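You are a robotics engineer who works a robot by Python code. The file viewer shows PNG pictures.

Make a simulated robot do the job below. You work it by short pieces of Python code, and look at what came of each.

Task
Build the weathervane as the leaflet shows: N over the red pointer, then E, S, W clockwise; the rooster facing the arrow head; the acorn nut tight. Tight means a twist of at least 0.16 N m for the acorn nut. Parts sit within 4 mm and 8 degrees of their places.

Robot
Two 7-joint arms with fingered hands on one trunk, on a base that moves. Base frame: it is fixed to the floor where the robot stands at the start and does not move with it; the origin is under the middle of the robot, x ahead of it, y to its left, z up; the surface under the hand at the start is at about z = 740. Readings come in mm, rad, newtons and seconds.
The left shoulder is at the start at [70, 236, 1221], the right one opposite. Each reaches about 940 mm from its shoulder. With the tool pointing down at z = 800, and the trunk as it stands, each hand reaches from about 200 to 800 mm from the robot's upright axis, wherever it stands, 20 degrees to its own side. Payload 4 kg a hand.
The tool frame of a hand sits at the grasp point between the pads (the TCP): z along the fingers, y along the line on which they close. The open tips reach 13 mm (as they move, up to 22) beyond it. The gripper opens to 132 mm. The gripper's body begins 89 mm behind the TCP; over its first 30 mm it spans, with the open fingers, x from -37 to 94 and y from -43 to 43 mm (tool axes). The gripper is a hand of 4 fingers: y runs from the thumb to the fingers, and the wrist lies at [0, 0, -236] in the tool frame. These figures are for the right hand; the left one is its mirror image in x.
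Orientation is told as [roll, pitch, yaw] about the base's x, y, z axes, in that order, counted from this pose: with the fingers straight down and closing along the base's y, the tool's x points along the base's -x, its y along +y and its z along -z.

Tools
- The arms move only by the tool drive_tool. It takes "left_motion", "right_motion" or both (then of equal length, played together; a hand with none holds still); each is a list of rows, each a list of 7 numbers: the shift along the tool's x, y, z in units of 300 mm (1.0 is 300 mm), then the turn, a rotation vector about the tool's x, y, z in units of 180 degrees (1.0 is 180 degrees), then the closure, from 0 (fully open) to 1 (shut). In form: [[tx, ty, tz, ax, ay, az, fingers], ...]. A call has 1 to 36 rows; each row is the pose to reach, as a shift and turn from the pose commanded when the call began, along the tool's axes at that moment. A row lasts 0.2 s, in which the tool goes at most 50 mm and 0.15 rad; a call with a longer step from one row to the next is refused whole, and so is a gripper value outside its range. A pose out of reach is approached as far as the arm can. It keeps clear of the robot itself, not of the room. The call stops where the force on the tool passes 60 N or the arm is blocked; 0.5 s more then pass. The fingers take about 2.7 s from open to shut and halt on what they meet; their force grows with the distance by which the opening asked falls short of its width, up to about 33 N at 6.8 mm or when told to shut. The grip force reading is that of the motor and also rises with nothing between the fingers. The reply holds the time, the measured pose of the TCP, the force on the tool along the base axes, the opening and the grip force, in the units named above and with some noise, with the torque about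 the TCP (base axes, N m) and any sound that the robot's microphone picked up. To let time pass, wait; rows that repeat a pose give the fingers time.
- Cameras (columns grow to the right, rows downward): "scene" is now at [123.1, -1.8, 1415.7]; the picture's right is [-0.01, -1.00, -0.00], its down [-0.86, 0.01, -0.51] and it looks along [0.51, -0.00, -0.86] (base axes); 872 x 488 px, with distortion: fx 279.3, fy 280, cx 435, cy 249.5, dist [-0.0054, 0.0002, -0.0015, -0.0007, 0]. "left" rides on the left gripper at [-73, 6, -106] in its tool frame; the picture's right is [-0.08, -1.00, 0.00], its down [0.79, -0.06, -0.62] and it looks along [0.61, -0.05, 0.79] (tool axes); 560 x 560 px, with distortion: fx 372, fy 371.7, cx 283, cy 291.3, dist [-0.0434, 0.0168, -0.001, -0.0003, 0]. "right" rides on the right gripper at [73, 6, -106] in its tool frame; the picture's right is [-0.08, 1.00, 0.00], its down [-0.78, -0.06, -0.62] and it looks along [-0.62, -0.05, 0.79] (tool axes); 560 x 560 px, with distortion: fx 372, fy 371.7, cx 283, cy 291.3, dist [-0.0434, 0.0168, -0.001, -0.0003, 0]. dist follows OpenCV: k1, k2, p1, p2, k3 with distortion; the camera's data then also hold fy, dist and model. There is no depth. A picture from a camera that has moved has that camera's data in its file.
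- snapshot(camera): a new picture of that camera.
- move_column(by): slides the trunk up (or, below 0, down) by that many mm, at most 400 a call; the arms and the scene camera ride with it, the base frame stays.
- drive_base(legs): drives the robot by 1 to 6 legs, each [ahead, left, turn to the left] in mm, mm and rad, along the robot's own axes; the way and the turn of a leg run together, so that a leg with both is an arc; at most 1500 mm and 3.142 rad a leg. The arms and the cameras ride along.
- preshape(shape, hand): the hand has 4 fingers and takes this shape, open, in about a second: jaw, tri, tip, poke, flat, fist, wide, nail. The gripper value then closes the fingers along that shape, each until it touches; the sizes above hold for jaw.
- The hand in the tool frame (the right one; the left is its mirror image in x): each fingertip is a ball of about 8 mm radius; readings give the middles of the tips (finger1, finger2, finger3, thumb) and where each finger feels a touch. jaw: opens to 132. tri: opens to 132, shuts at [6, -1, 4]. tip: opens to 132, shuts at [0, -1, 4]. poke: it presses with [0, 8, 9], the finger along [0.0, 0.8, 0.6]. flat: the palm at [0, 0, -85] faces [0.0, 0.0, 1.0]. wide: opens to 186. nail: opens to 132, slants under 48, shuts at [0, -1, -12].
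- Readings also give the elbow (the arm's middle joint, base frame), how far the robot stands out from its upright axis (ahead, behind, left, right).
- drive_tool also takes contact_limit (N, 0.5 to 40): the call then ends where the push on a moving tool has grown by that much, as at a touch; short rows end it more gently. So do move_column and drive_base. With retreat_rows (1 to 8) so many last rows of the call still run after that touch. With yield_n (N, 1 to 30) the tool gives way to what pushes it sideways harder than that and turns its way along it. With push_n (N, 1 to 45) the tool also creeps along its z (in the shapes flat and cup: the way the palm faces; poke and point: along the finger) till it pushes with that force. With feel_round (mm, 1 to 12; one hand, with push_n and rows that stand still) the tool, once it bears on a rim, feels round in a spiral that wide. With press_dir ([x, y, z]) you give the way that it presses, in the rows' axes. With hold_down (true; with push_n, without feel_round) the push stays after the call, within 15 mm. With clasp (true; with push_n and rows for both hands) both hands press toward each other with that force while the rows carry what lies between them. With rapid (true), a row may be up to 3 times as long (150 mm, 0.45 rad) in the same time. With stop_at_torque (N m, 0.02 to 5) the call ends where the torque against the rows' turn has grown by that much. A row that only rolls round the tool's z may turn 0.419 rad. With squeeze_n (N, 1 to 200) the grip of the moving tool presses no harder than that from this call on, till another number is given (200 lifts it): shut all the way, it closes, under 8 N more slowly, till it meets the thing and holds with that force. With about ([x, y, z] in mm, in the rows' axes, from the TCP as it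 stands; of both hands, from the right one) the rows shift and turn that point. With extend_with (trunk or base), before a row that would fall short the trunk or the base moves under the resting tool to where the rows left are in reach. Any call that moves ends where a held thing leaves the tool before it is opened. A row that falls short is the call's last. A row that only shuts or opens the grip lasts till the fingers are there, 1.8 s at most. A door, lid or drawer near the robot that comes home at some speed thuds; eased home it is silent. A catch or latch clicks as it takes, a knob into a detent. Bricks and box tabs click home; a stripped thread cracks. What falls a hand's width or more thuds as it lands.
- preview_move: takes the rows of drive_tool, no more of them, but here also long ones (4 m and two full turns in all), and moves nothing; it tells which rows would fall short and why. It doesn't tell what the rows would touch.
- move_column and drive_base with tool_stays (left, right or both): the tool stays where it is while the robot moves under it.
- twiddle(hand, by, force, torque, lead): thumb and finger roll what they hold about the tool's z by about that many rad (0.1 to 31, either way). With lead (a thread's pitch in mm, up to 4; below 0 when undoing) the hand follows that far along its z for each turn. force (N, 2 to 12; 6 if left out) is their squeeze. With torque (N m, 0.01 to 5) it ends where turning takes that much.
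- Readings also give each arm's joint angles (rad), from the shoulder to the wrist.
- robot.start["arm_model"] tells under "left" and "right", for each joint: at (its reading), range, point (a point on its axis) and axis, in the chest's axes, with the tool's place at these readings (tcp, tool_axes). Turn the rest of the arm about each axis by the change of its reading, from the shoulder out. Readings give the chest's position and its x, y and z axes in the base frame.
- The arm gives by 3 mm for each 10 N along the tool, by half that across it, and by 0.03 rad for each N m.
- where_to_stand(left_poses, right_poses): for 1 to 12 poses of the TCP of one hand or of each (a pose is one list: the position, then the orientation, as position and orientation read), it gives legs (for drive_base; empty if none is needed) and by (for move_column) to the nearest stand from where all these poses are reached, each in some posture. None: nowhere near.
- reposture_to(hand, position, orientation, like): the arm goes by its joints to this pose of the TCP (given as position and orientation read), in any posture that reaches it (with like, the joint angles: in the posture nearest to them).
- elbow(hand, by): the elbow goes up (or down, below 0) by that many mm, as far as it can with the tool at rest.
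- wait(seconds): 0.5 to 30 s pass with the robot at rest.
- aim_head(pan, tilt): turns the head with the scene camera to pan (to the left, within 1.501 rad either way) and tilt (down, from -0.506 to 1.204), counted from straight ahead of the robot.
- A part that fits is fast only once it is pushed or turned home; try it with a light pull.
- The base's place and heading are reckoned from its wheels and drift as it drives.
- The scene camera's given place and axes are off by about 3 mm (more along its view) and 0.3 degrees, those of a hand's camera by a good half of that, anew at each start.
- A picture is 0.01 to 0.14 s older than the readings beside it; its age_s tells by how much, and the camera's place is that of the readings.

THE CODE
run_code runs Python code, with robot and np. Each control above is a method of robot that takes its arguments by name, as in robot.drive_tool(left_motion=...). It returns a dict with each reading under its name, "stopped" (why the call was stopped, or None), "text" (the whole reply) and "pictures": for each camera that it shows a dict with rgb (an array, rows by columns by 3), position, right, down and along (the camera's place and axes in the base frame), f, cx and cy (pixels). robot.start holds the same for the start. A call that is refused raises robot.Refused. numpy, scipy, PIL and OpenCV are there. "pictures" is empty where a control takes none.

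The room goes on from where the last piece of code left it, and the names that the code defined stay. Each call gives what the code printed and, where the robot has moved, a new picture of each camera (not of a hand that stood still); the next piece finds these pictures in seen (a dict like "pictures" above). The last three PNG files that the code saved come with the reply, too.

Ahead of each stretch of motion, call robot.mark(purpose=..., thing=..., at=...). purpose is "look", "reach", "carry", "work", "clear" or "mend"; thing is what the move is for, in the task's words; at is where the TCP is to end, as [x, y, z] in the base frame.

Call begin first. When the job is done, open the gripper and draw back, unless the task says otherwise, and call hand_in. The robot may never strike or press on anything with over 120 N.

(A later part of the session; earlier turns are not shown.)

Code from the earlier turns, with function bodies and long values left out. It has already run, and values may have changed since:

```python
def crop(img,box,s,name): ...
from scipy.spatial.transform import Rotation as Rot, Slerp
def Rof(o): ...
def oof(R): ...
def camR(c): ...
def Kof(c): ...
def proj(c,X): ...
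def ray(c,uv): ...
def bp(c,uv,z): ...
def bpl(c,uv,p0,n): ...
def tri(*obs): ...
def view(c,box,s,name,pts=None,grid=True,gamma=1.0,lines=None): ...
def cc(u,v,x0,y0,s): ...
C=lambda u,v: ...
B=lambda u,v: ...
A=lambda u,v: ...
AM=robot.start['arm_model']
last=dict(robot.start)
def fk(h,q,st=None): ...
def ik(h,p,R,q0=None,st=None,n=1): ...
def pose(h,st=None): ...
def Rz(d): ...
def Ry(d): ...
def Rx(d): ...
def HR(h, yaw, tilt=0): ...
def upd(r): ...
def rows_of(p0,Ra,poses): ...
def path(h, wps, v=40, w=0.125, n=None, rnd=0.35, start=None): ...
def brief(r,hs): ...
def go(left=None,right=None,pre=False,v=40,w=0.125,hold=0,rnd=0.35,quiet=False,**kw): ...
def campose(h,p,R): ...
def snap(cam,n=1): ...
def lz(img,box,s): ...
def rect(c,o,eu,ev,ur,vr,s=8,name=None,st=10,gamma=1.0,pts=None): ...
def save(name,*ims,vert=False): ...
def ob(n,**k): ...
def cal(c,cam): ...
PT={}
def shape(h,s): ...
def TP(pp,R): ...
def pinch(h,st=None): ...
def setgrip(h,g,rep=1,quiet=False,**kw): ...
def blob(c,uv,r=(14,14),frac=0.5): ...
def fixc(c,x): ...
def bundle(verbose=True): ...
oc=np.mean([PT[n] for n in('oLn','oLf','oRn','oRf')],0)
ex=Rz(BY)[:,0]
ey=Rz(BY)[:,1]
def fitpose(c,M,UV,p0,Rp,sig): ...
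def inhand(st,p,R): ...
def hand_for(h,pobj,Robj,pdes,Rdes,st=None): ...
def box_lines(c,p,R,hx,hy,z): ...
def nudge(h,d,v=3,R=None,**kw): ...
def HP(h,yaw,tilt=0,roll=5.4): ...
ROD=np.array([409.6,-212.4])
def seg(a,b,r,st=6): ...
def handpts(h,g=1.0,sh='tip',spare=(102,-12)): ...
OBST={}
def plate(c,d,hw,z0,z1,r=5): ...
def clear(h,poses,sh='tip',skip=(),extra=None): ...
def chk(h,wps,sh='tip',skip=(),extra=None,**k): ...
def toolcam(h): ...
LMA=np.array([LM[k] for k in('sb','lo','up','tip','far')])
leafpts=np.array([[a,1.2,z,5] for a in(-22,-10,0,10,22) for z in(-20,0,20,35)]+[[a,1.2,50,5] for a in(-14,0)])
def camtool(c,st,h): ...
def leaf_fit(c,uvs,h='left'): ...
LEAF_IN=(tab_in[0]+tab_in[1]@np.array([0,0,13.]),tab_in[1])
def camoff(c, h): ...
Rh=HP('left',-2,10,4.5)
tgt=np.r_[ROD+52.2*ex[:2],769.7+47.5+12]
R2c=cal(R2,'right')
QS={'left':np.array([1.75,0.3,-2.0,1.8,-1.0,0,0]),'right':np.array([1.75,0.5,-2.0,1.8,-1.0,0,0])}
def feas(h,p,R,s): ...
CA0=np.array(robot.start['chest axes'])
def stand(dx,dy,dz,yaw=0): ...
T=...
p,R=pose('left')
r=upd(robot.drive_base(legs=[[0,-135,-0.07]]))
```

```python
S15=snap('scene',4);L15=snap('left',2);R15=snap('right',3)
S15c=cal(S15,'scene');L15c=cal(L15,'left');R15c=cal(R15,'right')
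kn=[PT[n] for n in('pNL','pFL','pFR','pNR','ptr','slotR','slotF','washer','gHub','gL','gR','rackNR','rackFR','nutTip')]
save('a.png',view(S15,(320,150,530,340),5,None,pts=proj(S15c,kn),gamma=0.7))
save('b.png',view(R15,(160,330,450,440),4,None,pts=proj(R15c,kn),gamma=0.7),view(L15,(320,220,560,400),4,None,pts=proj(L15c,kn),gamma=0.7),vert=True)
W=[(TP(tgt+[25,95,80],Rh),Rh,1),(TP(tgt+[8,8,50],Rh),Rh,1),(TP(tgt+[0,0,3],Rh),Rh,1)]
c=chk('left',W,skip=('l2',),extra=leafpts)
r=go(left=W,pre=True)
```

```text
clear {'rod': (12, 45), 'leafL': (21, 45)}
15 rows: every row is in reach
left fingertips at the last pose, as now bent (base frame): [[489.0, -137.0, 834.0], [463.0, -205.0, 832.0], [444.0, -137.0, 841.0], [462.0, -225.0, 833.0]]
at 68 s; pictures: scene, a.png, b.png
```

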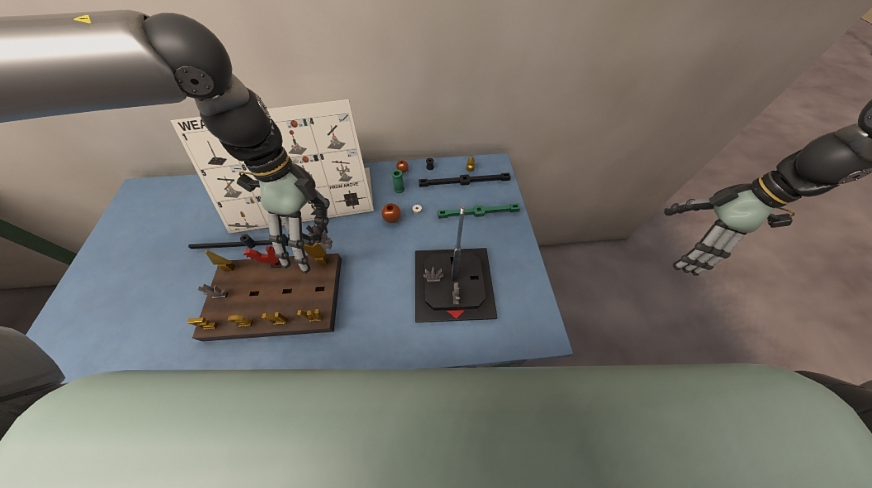

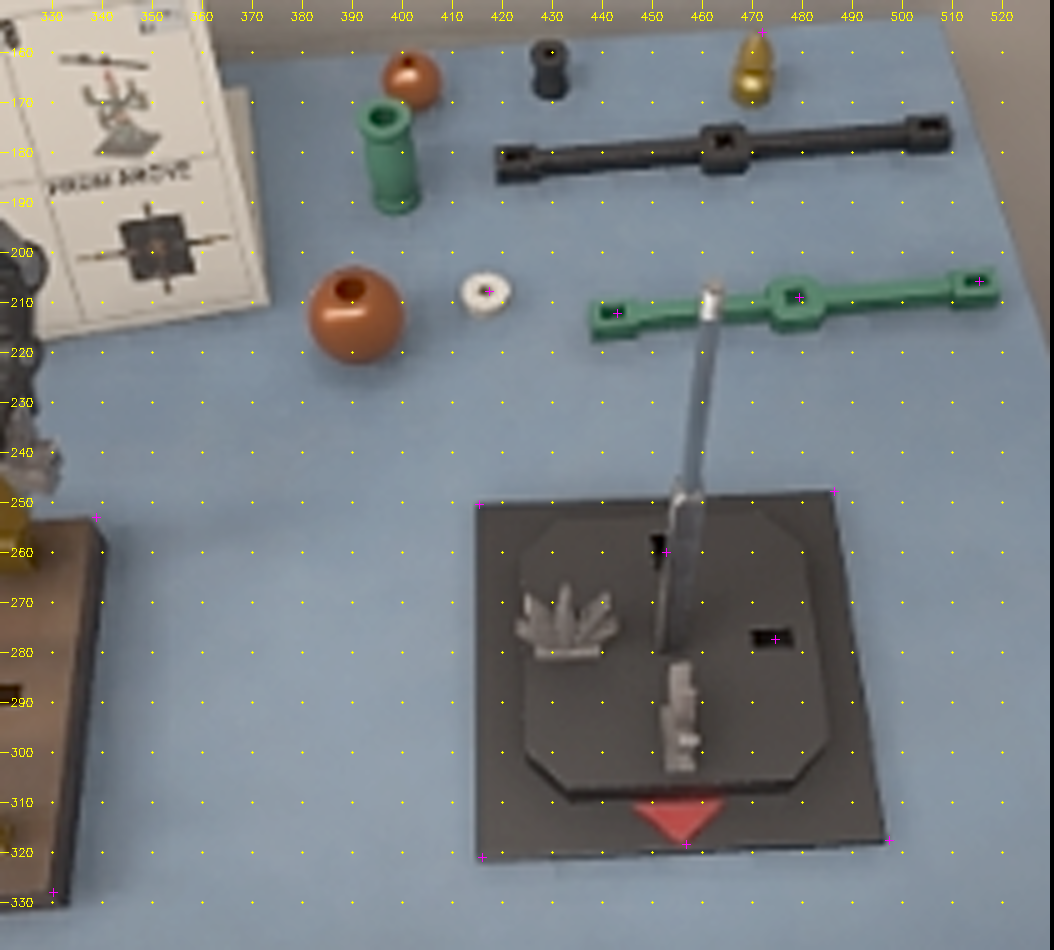

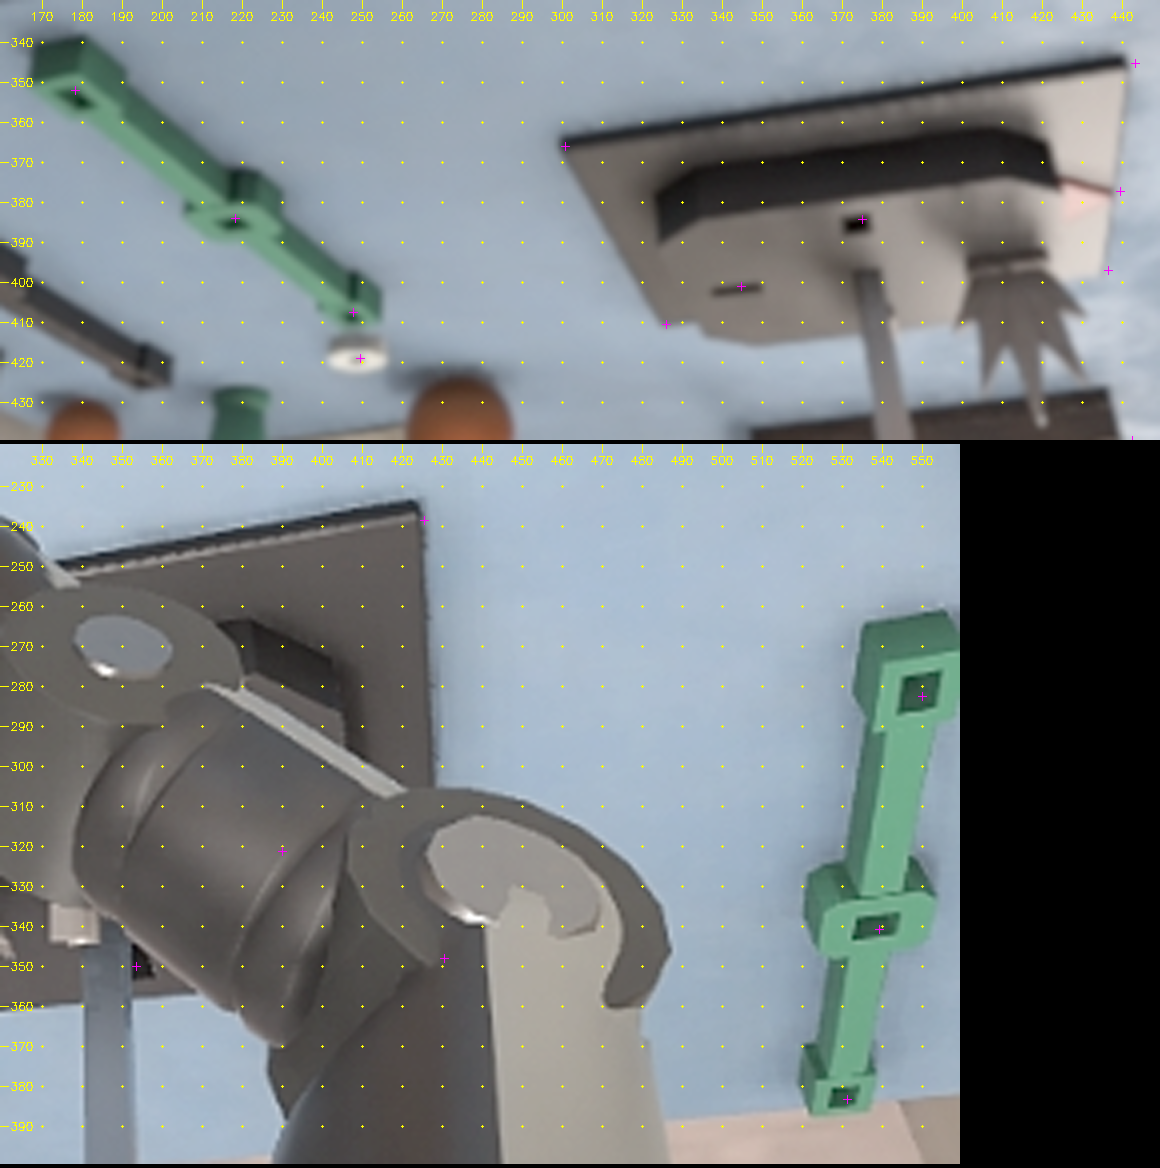

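```python
W=[(TP(tgt+[25,95,80],Rh),Rh,1),(TP(tgt+[8,9,50],Rh),Rh,1),(TP(tgt+[0.5,1.5,0],Rh),Rh,1)]
r=go(left=W,v=38)
L16=snap('left',3);L16c=cal(L16,'left');R16=snap('right',3);R16c=cal(R16,'right')
save('a.png',view(L16,(250,130,330,335),6,None,gamma=0.6),view(R16,(310,385,380,455),10,None,gamma=0.7))
rect(L16c,oc,-ey,ex,(-80,80),(30,80),8,'b.png',gamma=0.6,st=5);
```

```text
left p [ 462.4 -213.9  833.5] o [ 4.58  9.97 -1.72] F [0.2, 0.0, -0.7] T [-0.01, 0.01, -0.02] w 7.8 g 33.1 q [ 1.75 -0.11 -2.1   1.39 -1.15  0.44 -1.62]
  | left_touch: [-, [0.1, 4.7, 4.1], -, [-0.3, -5.2, 3.1]]
  | left joints allow a turn about the tool's z of: [1.745, -4.712]
at 72 s; pictures: scene, left, a.png, b.png
```

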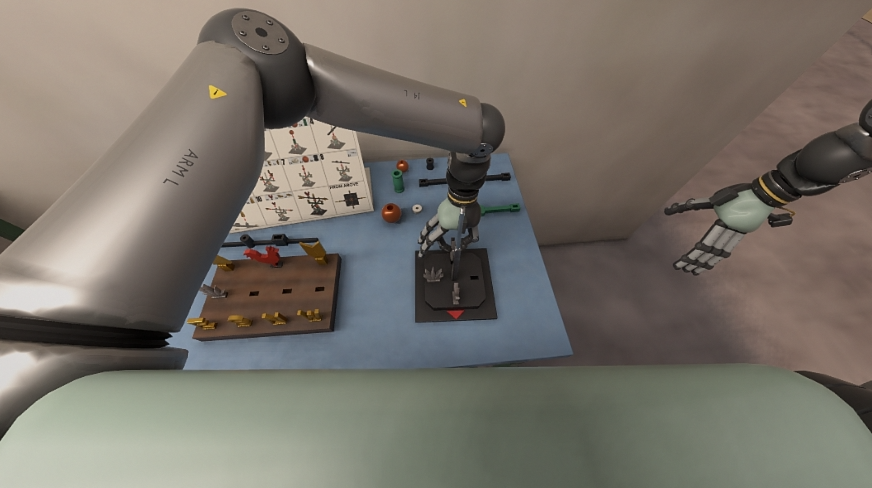

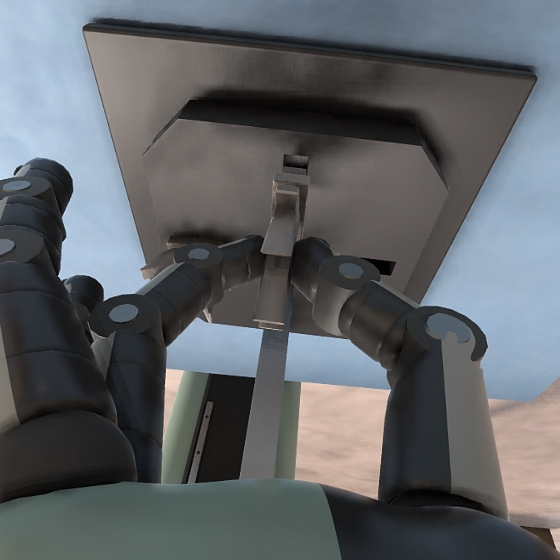

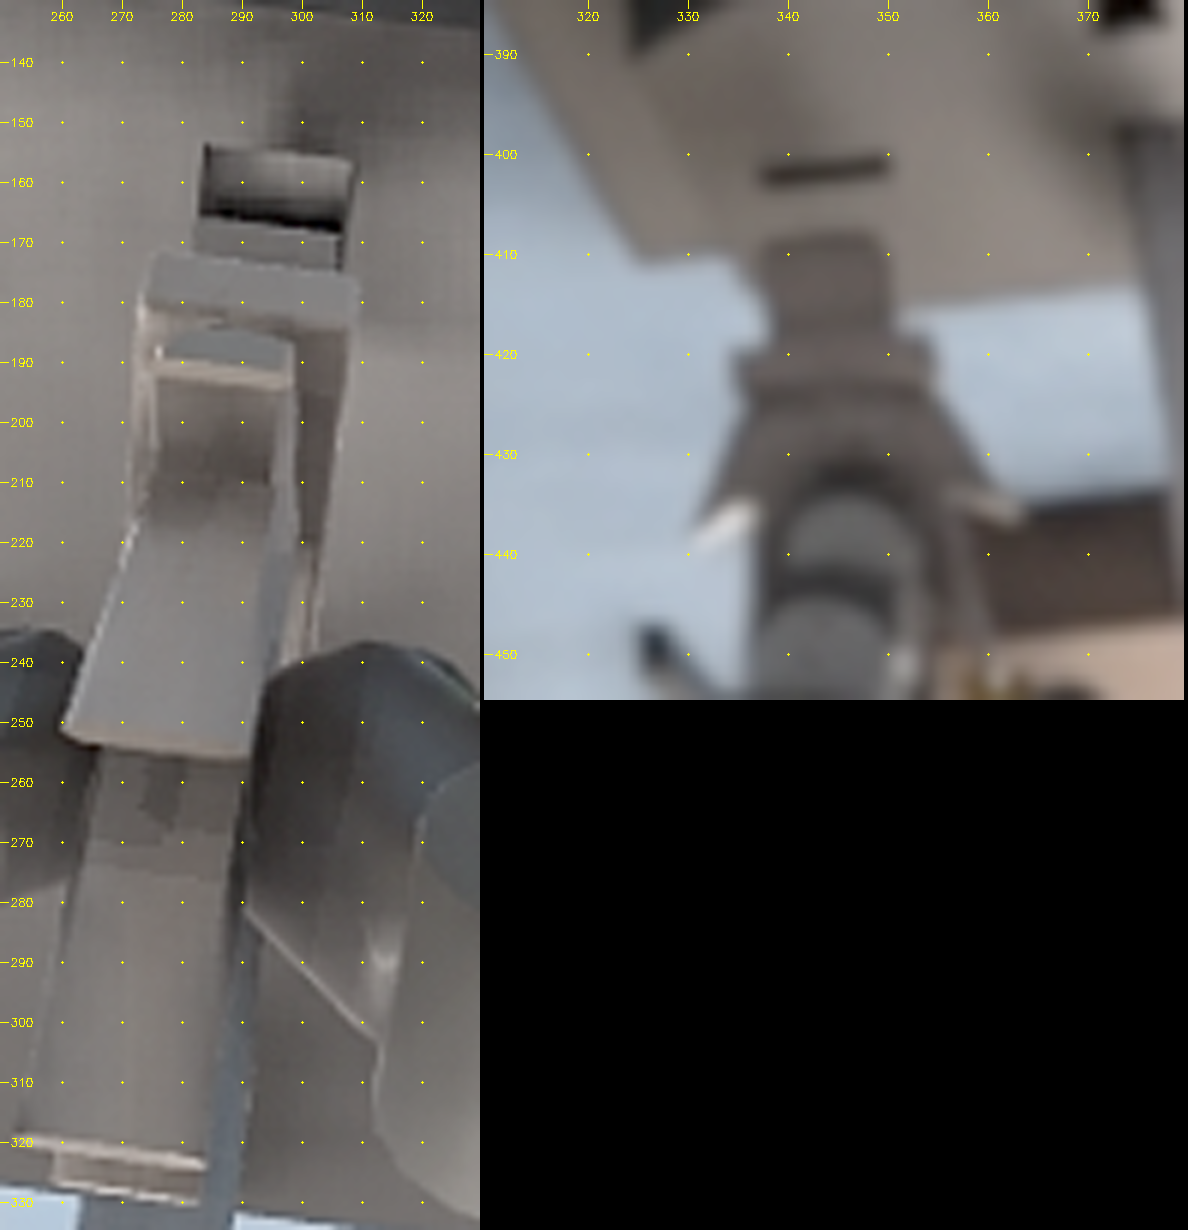

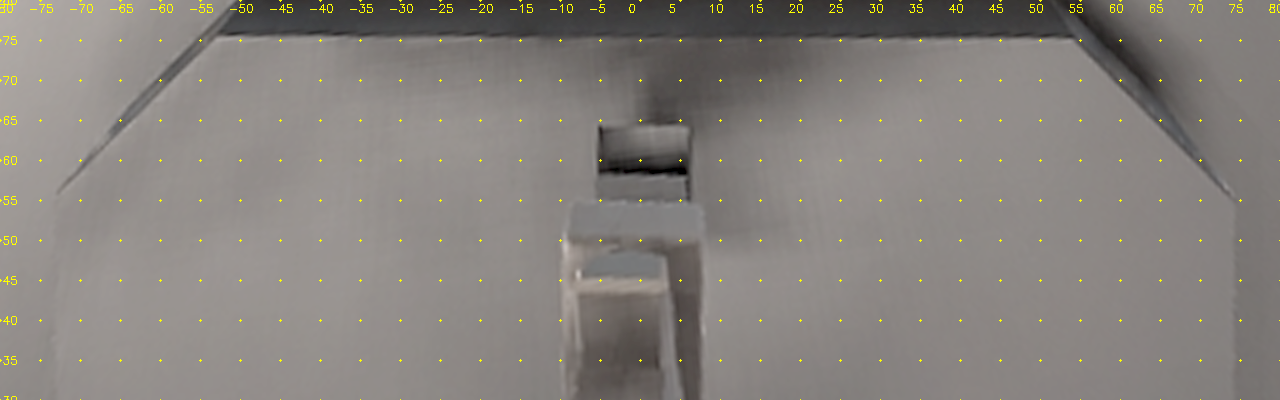

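```python
def leaf_fit(c,uvs,h='left'):
    a,Ra=pose(h); p0=a+Ra@LEAF_IN[0]-camoff(c0_,h); Rp=Ra@LEAF_IN[1]
    M=np.vstack([[0,10,-12.8],LMA])
    pl,Rl,x,res=fitpose(c,M,uvs,p0,Rp,[3,1,1,.01,.2,.2])
    print('leaf',pl,Rot.from_matrix(Rl).as_euler('xyz',degrees=True),x[:3],np.degrees(x[3:]),res.ravel()); return pl,Rl
c0_=L16
pl,Rl=leaf_fit(L16c,[(294.3,167.1),(292,173.2),(286.3,191.9),(275.7,253.9),(268.3,321.6),(270.7,328.4)])
sl=oc+53.8*ex-0.5*ey
print('tab',pl+Rl@np.array([0,0,-13]),'slot',sl)
a,Ra=hand_for('left',pl+Rl@np.array([0,0,-13]),Rl,sl+[0,0,3.3],Rz(-92.0)); print(a,np.degrees(oof(Ra)))
r=go(left=[(a,Ra,1)],v=5,w=0.04,contact_limit=3)
L17=snap('left',3);R17=snap('right',3)
save('a.png',view(L17,(260,150,325,210),12,None,gamma=0.6),view(R17,(325,385,365,425),16,None,gamma=0.7))
```

```text
leaf [ 464.51 -214.77  795.34] [ -0.08  -1.27 -91.82] [0.77 0.94 0.4 ] [-0.22 -0.45 -0.27] [ 0.36 -0.13 -0.59  0.42  0.15  0.    0.09 -0.13 -0.09  0.28  0.07 -0.43]
tab [ 464.48 -215.05  782.35] slot [ 462.86 -214.83  769.71]
[ 460.68 -214.79  824.17] [ 5.87  9.88 -1.67]
left p [ 461.7 -214.8  823.5] o [ 5.9   9.8  -2.01] F [0.5, -0.5, -0.8] T [-0.02, 0.01, 0.02] w 7.8 g 32.1 q [ 1.73 -0.14 -2.12  1.35 -1.15  0.44 -1.63]
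  | left_touch: [-, [-0.1, 4.6, 3.5], -, [-0.4, -4.9, 3.6]]
  | left joints allow a turn about the tool's z of: [1.745, -4.712]
at 73 s; pictures: scene, left, a.png
```

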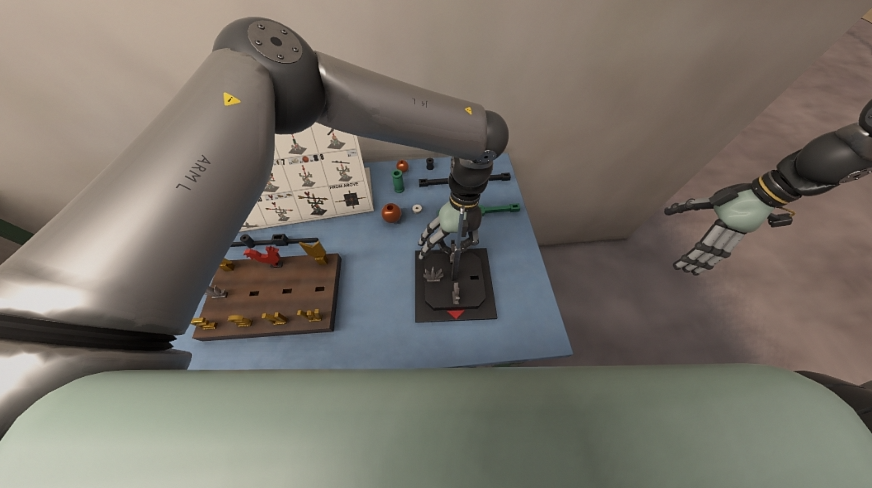

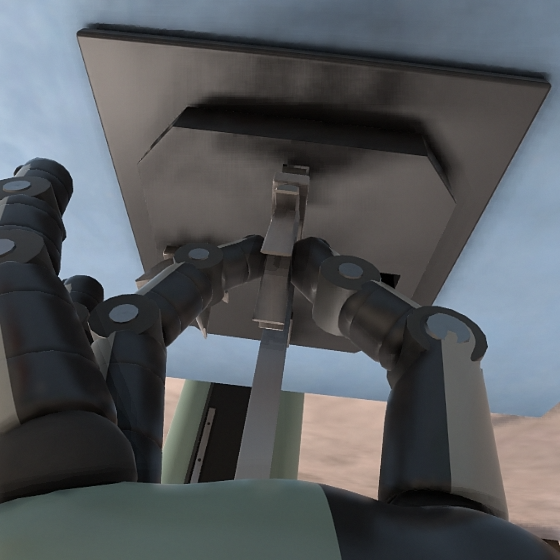

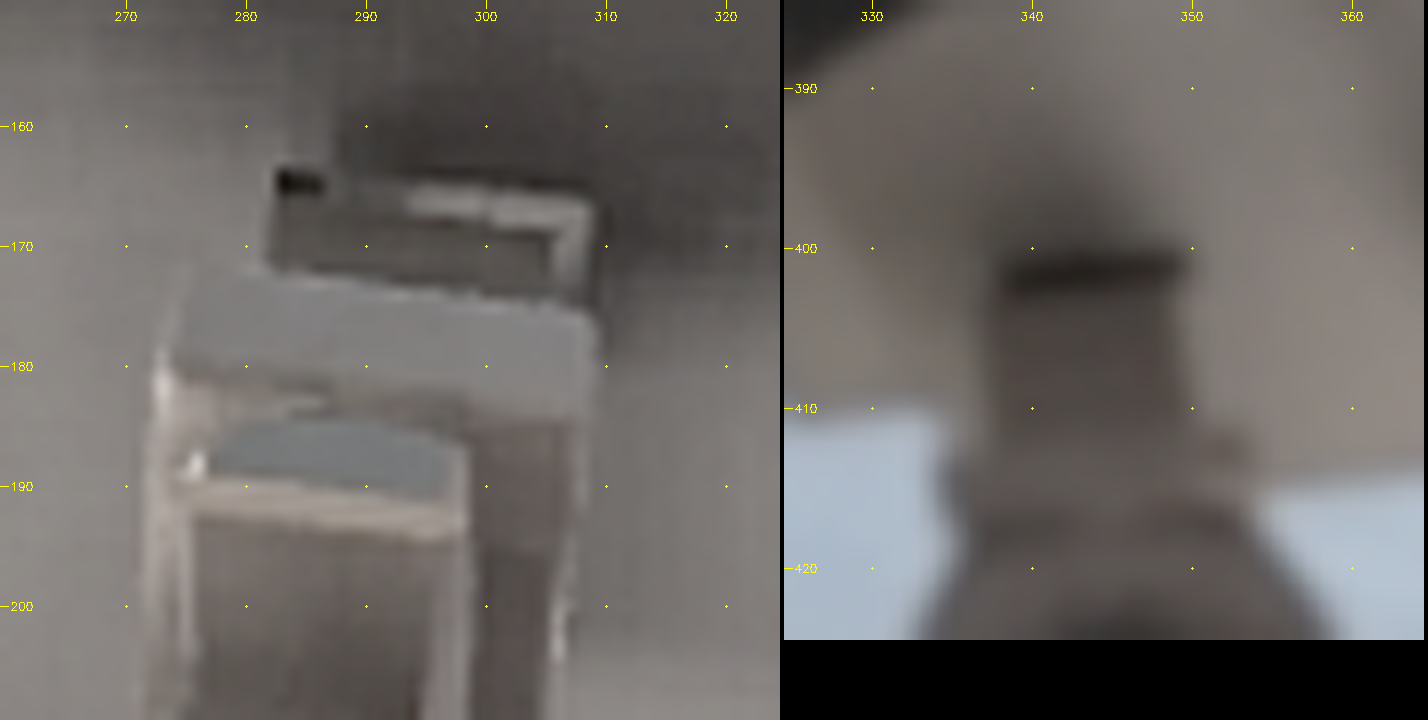

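```python
p,R=pose('left'); dl=np.array([-0.9,-0.45,0])
r=go(left=[(p+dl+[0,0,-0.7],R,1),(p+dl+[0,0,-23],R,1)],v=2.5,rnd=0.1,contact_limit=7)
```

```text
left p [ 461.5 -215.3  805. ] o [ 5.9   9.8  -2.01] F [-1.2, 0.0, 0.4] T [0.01, 0.0, 0.03] w 7.9 g 33.5 q [ 1.7  -0.15 -2.14  1.33 -1.14  0.42 -1.64]
STOPPED stopped in row 11 (left hand): the force on the tool changed by as much as was asked; the commanded pose now lies on the row's line, as far along as the tool got
  | left_touch: [-, [0.7, 4.8, 3.7], -, [0.6, -4.6, 2.6]]
  | left joints allow a turn about the tool's z of: [1.745, -4.712]
  | stopped in row 11 (left hand): the force on the tool changed by as much as was asked; the commanded pose now lies on the row's line, as far along as the tool got
at 76 s; pictures: scene, left
```

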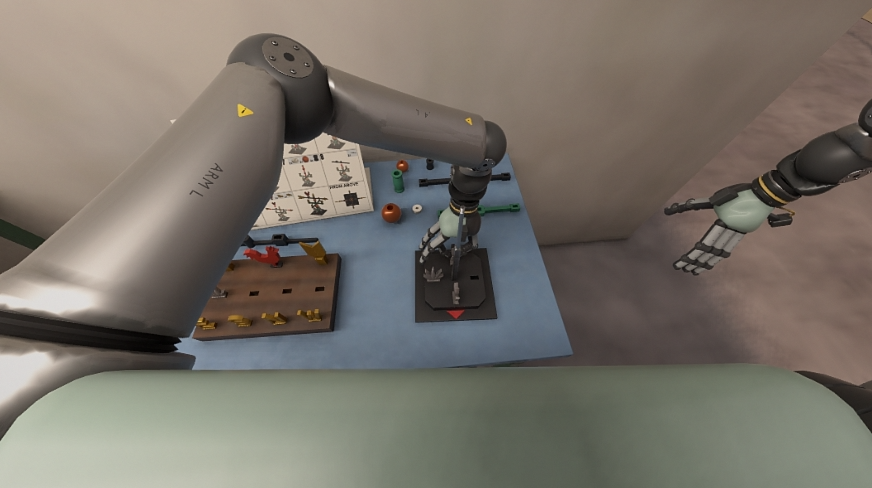

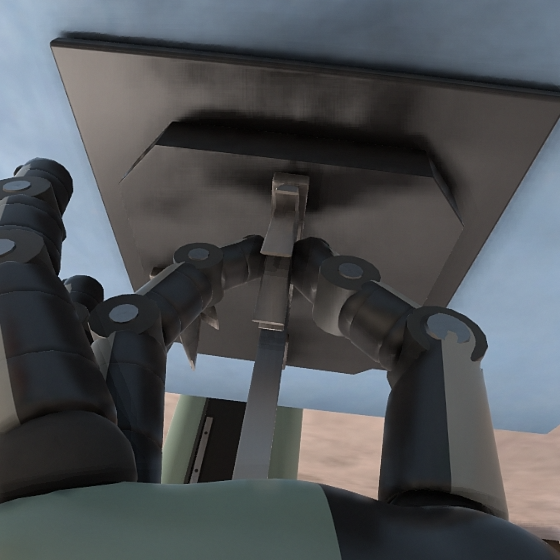

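```python
OBST['leafF']=plate(ROD+52*ex[:2],ex,24,770,830); del OBST['l2']
p,R=pose('left'); Rg=HP('left',90,10,5); g1=np.array([407.5,364,805])
robot.mark(purpose='clear',thing='leaf',at=list(p+[8,0,55]))
setgrip('left',0.8,quiet=True)
W=[(p+[8,0,55],R,0.8),(p+[20,85,90],R,0.8),(np.array([440,120,935]),HP('left',55,10),0.84),(TP(g1+[0,-40,100],Rg),Rg,0.84),(TP(g1+[0,0,45],Rg),Rg,0.84)]
chk('left',W)
r=go(left=W,pre=True)
if 'fall short' not in r['text']:
    robot.mark(purpose='reach',thing='leaf',at=list(TP(g1,Rg)))
    r=go(left=W,v=40)
    L18=snap('left',3);L18c=cal(L18,'left')
    pts=proj(L18c,g1-[0,0,35]+LMA); print(pts)
    save('a.png',view(L18,(260,110,335,285),6,None,pts=pts,gamma=0.7),view(L18,(80,90,190,240),6,None))
```

```text
clear {'rod': (23, 0), 'E': (22, 69), 'head': (16, 69), 'l1': (14, 69), 'leafL': (17, 0), 'leafF': (7, 2)}
21 rows: every row is in reach
left fingertips at the last pose, as now bent (base frame): [[306.0, 391.0, 869.0], [385.0, 365.0, 851.0], [307.0, 345.0, 876.0], [429.0, 364.0, 849.0]]
left p [405.8 365.5 855.8] o [ 5.16  9.68 90.3 ] F [0.3, -0.1, -0.1] T [-0.02, 0.02, 0.01] w 21.6 g 0.0 q [ 2.34  1.49 -2.58  1.69 -1.37  0.22 -1.33]
  | left joints allow a turn about the tool's z of: [1.571, -4.363]
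[[300.99 127.36]
 [299.33 135.19]
 [293.35 176.7 ]
 [287.01 232.35]
 [286.2  248.41]]
at 83 s; pictures: scene, left, a.png
```

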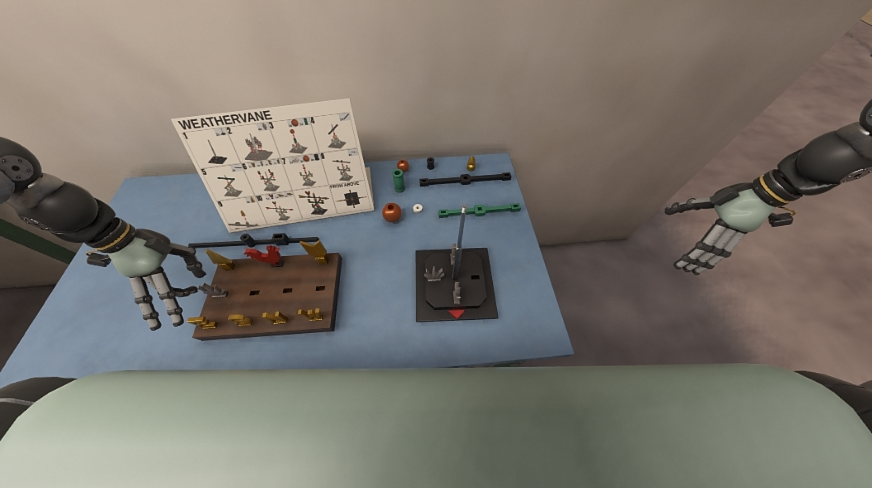

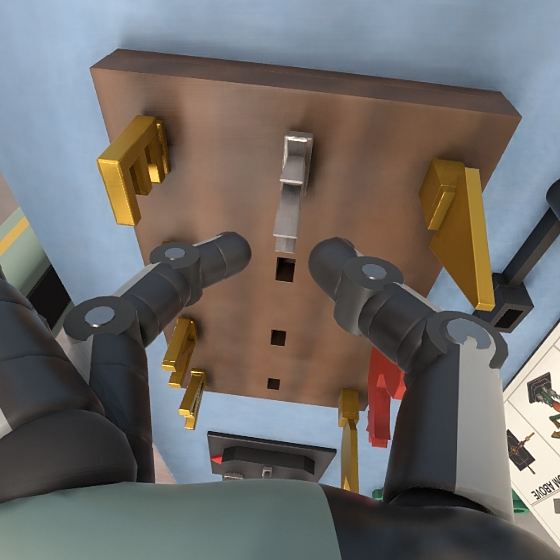

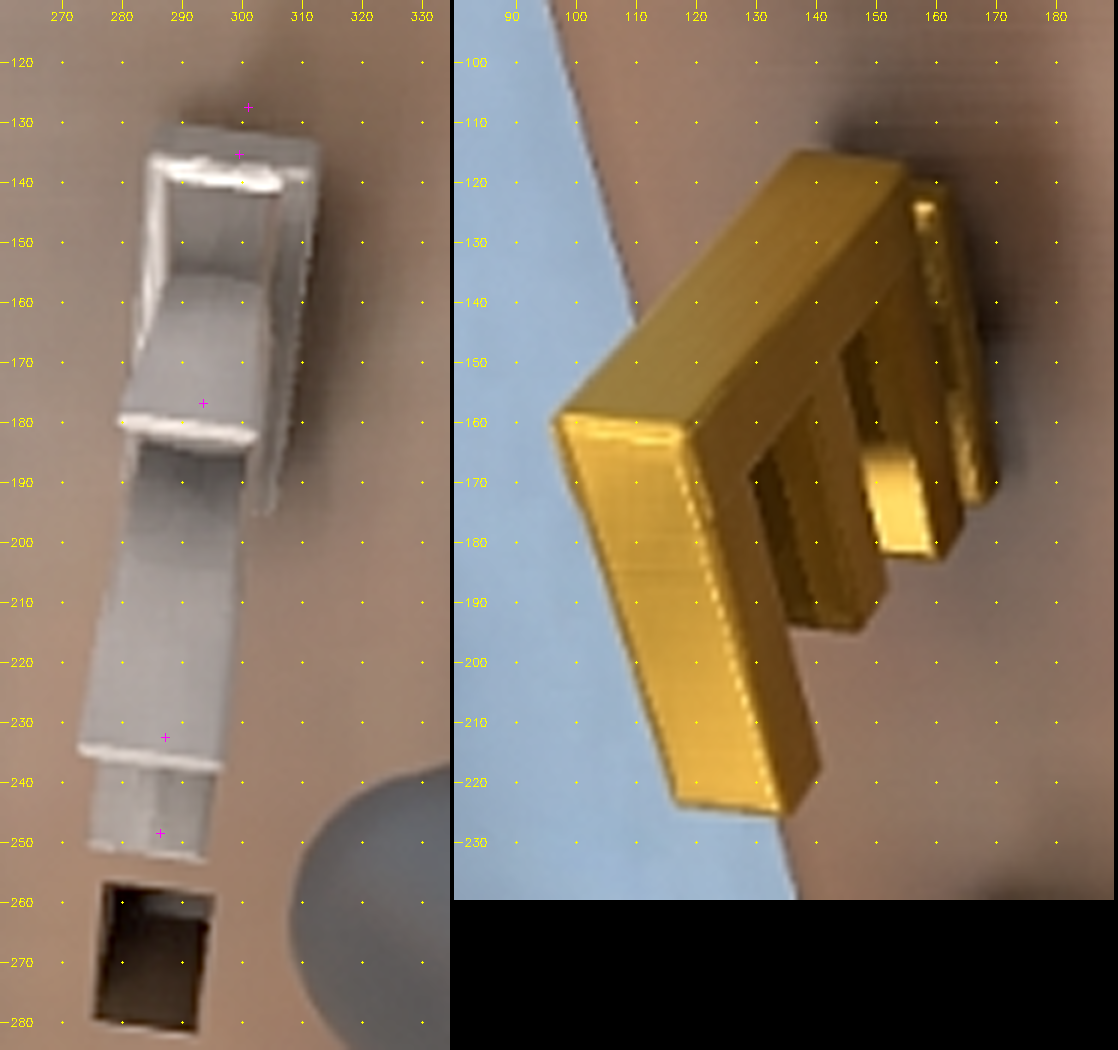

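```python
o1,_,x,res=fitpose(L18c,LMA,[(299.6,131.5),(297,139.3),(291,181.3),(284.6,236),(284.3,252.3)],g1-[0,0,35],np.eye(3),[5,5,.1,.002,.002,.002]); print(o1,res.ravel(),camoff(L18,'left'))
g1=o1+[0,0,35]+camoff(L18,'left')
r=go(left=[(TP(g1+[0,0,22],Rg),Rg,0.84),(TP(g1,Rg),Rg,0.84)],v=12,contact_limit=5)
print(TP(g1,Rg))
L19=snap('left',2)
view(L19,(220,160,350,335),6,'a.png',gamma=0.7,pts=[(292,172.5),(286.3,191),(277,252.5),(270,320)]);
```

```text
[406.81 361.92 770.02] [-0.48 -0.06  0.19  0.44  0.03 -0.06  0.22  0.16  0.   -0.68] [-1.02  0.62  1.02]
left p [407.4 362.  808.9] o [ 4.7  10.31 89.67] F [0.8, 0.3, -0.8] T [-0.01, -0.02, 0.01] w 21.6 g 0.1 q [ 2.04  1.46 -2.42  1.66 -1.22  0.21 -1.34]
  | left joints allow a turn about the tool's z of: [1.571, -4.363]
[406.34 363.24 809.94]
at 85 s; pictures: scene, left, a.png
```

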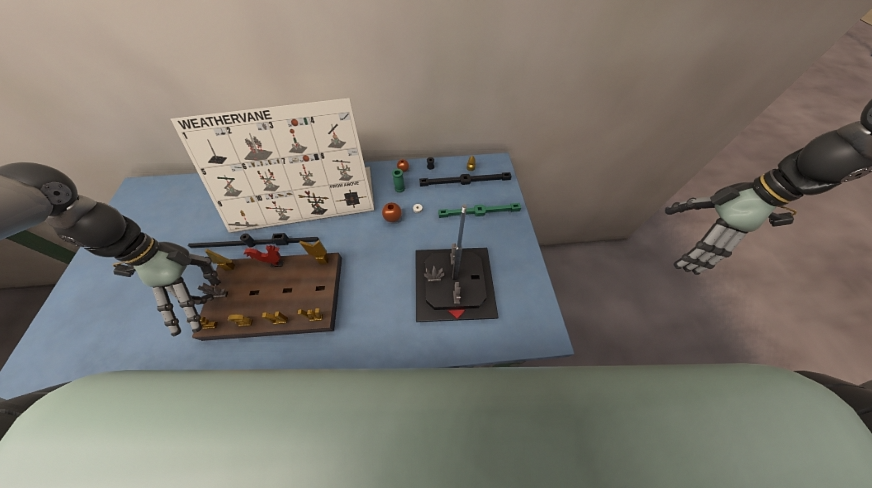

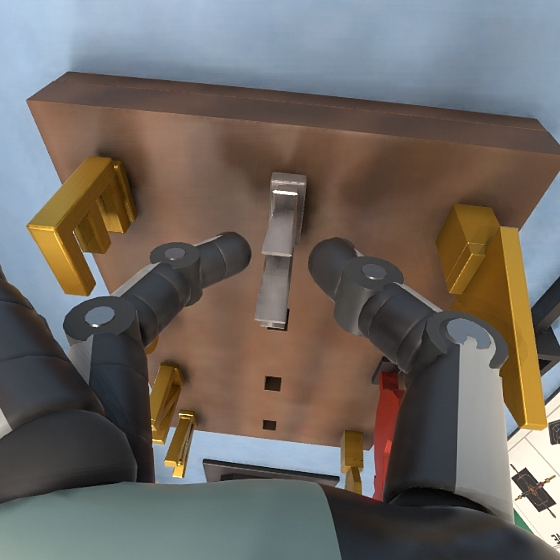

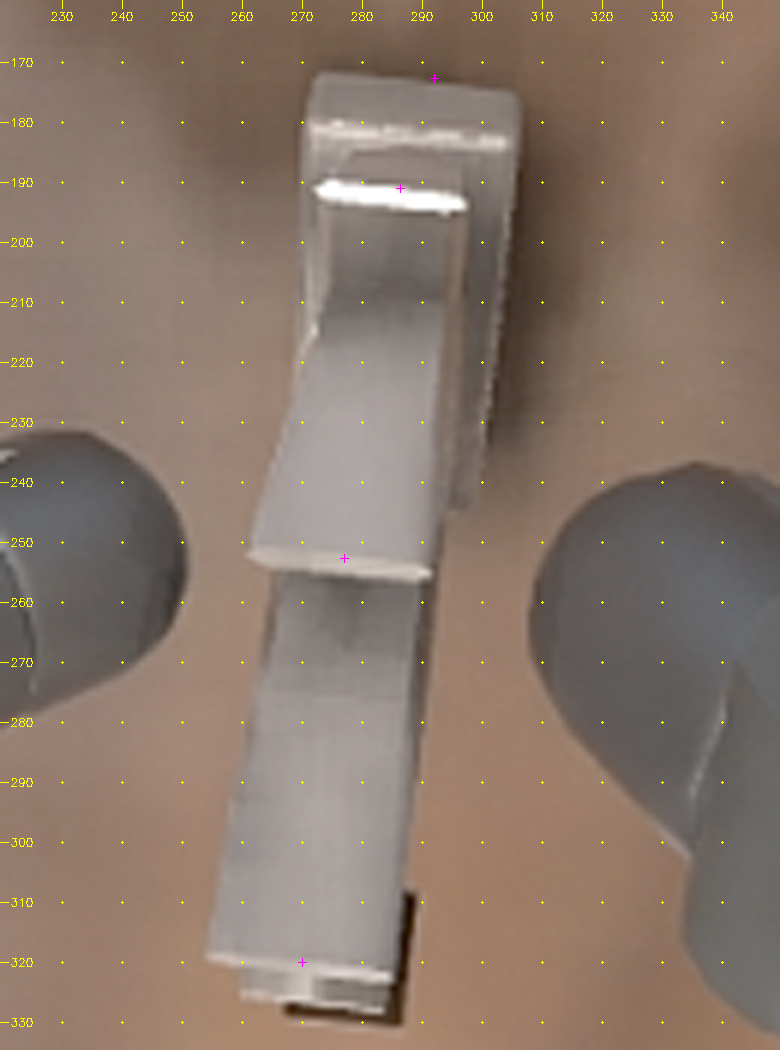

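```python
r=setgrip('left',1.0)
p,R=pose('left')
Rh=HP('left',-92,8,5); tgt=np.r_[ROD-52.2*ey[:2],769.7+47.5+12]+[0.7,0.7,0]
robot.mark(purpose='carry',thing='leaf',at=list(TP(tgt,Rh)))
r=go(left=[(p+[0,0,22],R,1)],v=12,quiet=True); brief(r,['left'])
W1=[(p+[0,-8,125],R,1),(np.array([455,120,945]),HP('left',40,9,5),1),(np.array([505,-110,915]),HP('left',-15,8,5),1)]
W2=[(np.array([502,-240,900]),HP('left',-35,8,5),1),(np.array([455,-290,885]),HP('left',-75,8,5),1),(TP(tgt+[3,-8,35],Rh),Rh,1),(TP(tgt,Rh),Rh,1)]
c=chk('left',W1+W2,skip=('l1',),extra=leafpts)
def rows_unwrap(p0,Ra,poses):
    out=rows_of(p0,Ra,poses); prev=np.zeros(3)
    for r_ in out:
        v=np.array(r_[3:6]); n=np.linalg.norm(v)
        if n>0.5:
            alt=v*(1-2/n)
            if np.linalg.norm(alt-prev)<np.linalg.norm(v-prev): v=alt
        r_[3:6]=list(map(float,v)); prev=v
    return out
m=rows_unwrap(*pose('left'),path('left',W1+W2)); print(len(m),m[-1])
print(robot.preview_move(left_motion=m[:36])['text'])
```

```text
left p [407.1 362.2 808.7] o [ 4.7  10.31 89.67] F [-0.8, -0.5, -0.2] T [-0.01, 0.05, 0.03] w 6.4 g 33.2 q [ 2.04  1.46 -2.42  1.66 -1.22  0.21 -1.34]
  | left_touch: [-, [0.4, 4.1, 4.2], -, [-0.2, -5.6, 3.5]]
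  | left joints allow a turn about the tool's z of: [1.571, -4.363]
[[-23.4, 94.5, -5.0], [0.2, 8.7, 4.7], [23.2, 91.1, -2.7], [0.2, -11.5, 2.1]]
left p [408.7 362.3 830.2] o [ 4.53 10.43 89.55] F [-0.1, -0.1, -0.9] T [0.0, 0.03, 0.0] w 6.4 g 32.8 q [ 1.93  1.5  -2.21  1.67 -1.33  0.19 -1.36]
  | left_touch: [-, [0.2, 3.6, 4.3], -, [0.3, -5.3, 2.7]]
  | left joints allow a turn about the tool's z of: [1.571, -4.363]
clear {'rod': (12, 101), 'E': (2, 0), 'tail': (21, 38), 'head': (4, 0), 'leafF': (19, 101)}
31 [2.056232831107621, -0.04299887192230958, 0.36624439966156713, -0.16151340951592413, -0.08241977028326683, 0.9926227070574634, 1.0]
left hand would fall short: row 3, 4 (row 3: joint 3, 5 at its end (1 is at the shoulder); short by 33.0 mm and 0.0 rad; another posture of the arm reaches the last pose; with extend_with the robot looks for a place from which the rows are in reach)
left fingertips at the last pose, as now bent (base frame): [[491.0, -290.0, 833.0], [418.0, -264.0, 828.0], [491.0, -245.0, 840.0], [398.0, -263.0, 829.0]]
at 88 s; pictures: scene, left
```

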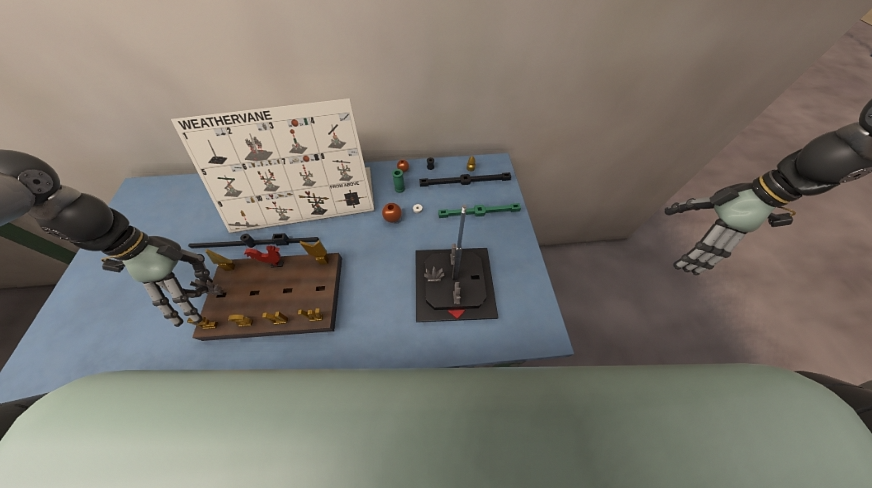

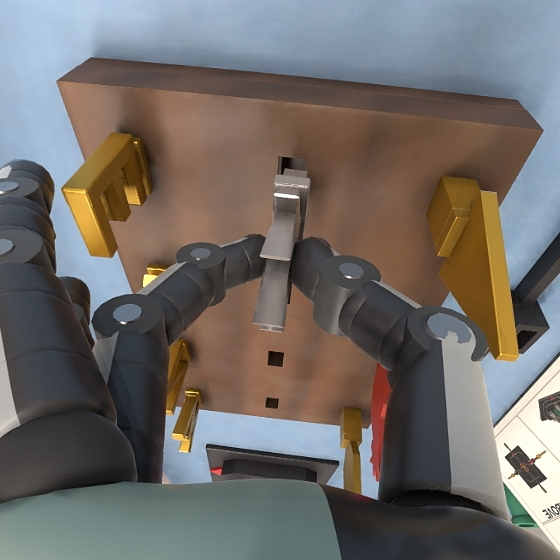

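```python
W1=[(p+[-3,-12,70],R,1),(np.array([402,240,925]),HP('left',80,6,5),1),(np.array([450,90,945]),HP('left',35,8,5),1),(np.array([505,-110,915]),HP('left',-15,8,5),1)]
c=chk('left',W1+W2,skip=('l1',),extra=leafpts)
r=go(left=W1+W2,pre=True)
if 'fall short' not in r['text']:
    r=go(left=W1+W2)
    L20=snap('left',3);L20c=cal(L20,'left');S20=snap('scene',3)
    save('a.png',view(L20,(250,130,330,335),6,None,gamma=0.6),view(S20,(440,250,510,310),10,None,gamma=0.7))
    rect(L20c,oc,-ex,-ey,(-80,80),(30,80),8,'b.png',gamma=0.6,st=5);
```

```text
clear {'rod': (12, 101), 'E': (2, 0), 'head': (4, 0), 'leafF': (19, 101)}
32 rows: left hand would fall short: row 31, 32 (row 31: joint 5, 7 at its end (1 is at the shoulder); short by 2.0 mm and 0.349 rad; another posture of the arm reaches the last pose; with extend_with the robot looks for a place from which the rows are in reach)
left fingertips at the last pose, as now bent (base frame): [[491.0, -290.0, 833.0], [418.0, -264.0, 828.0], [491.0, -245.0, 840.0], [398.0, -263.0, 829.0]]
at 88 s; pictures: scene
```

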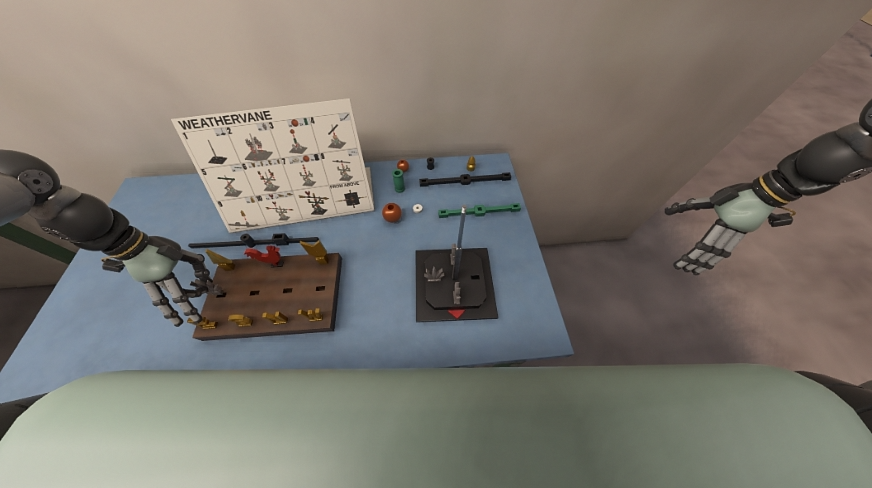

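```python
Rh2=HP('left',-89,8,5)
W2=[(np.array([502,-240,900]),HP('left',-35,8,5),1),(np.array([455,-290,885]),HP('left',-75,8,5),1),(TP(tgt+[3,-8,35],Rh2),Rh2,1),(TP(tgt,Rh2),Rh2,1)]
r=go(left=W1+W2,pre=True)
if 'fall short' not in r['text']:
    r=go(left=W1+W2)
    L20=snap('left',3);L20c=cal(L20,'left');S20=snap('scene',3)
    save('a.png',view(L20,(250,130,330,335),6,None,gamma=0.6),view(S20,(440,250,510,310),10,None,gamma=0.7))
    rect(L20c,oc,-ex,-ey,(-80,80),(30,80),8,'b.png',gamma=0.6,st=5);
```

```text
31 rows: every row is in reach
left fingertips at the last pose, as now bent (base frame): [[492.0, -286.0, 833.0], [418.0, -263.0, 828.0], [490.0, -240.0, 840.0], [398.0, -264.0, 829.0]]
left p [400.9 269.4 914.2] o [ 5.04  6.7  82.39] F [0.4, -0.5, -0.9] T [-0.03, -0.02, -0.01] w 0.1 g 0.0 q [ 2.3   1.39 -2.38  2.02 -1.46  0.21 -1.06]
STOPPED stopped in row 6 (left hand): the held thing left the tool; the commanded pose is now the measured one
  | left joints allow a turn about the tool's z of: [1.92, -4.014]
  | heard: thud
  | stopped in row 6 (left hand): the held thing left the tool; the commanded pose is now the measured one
at 90 s; pictures: scene, left, a.png, b.png
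```

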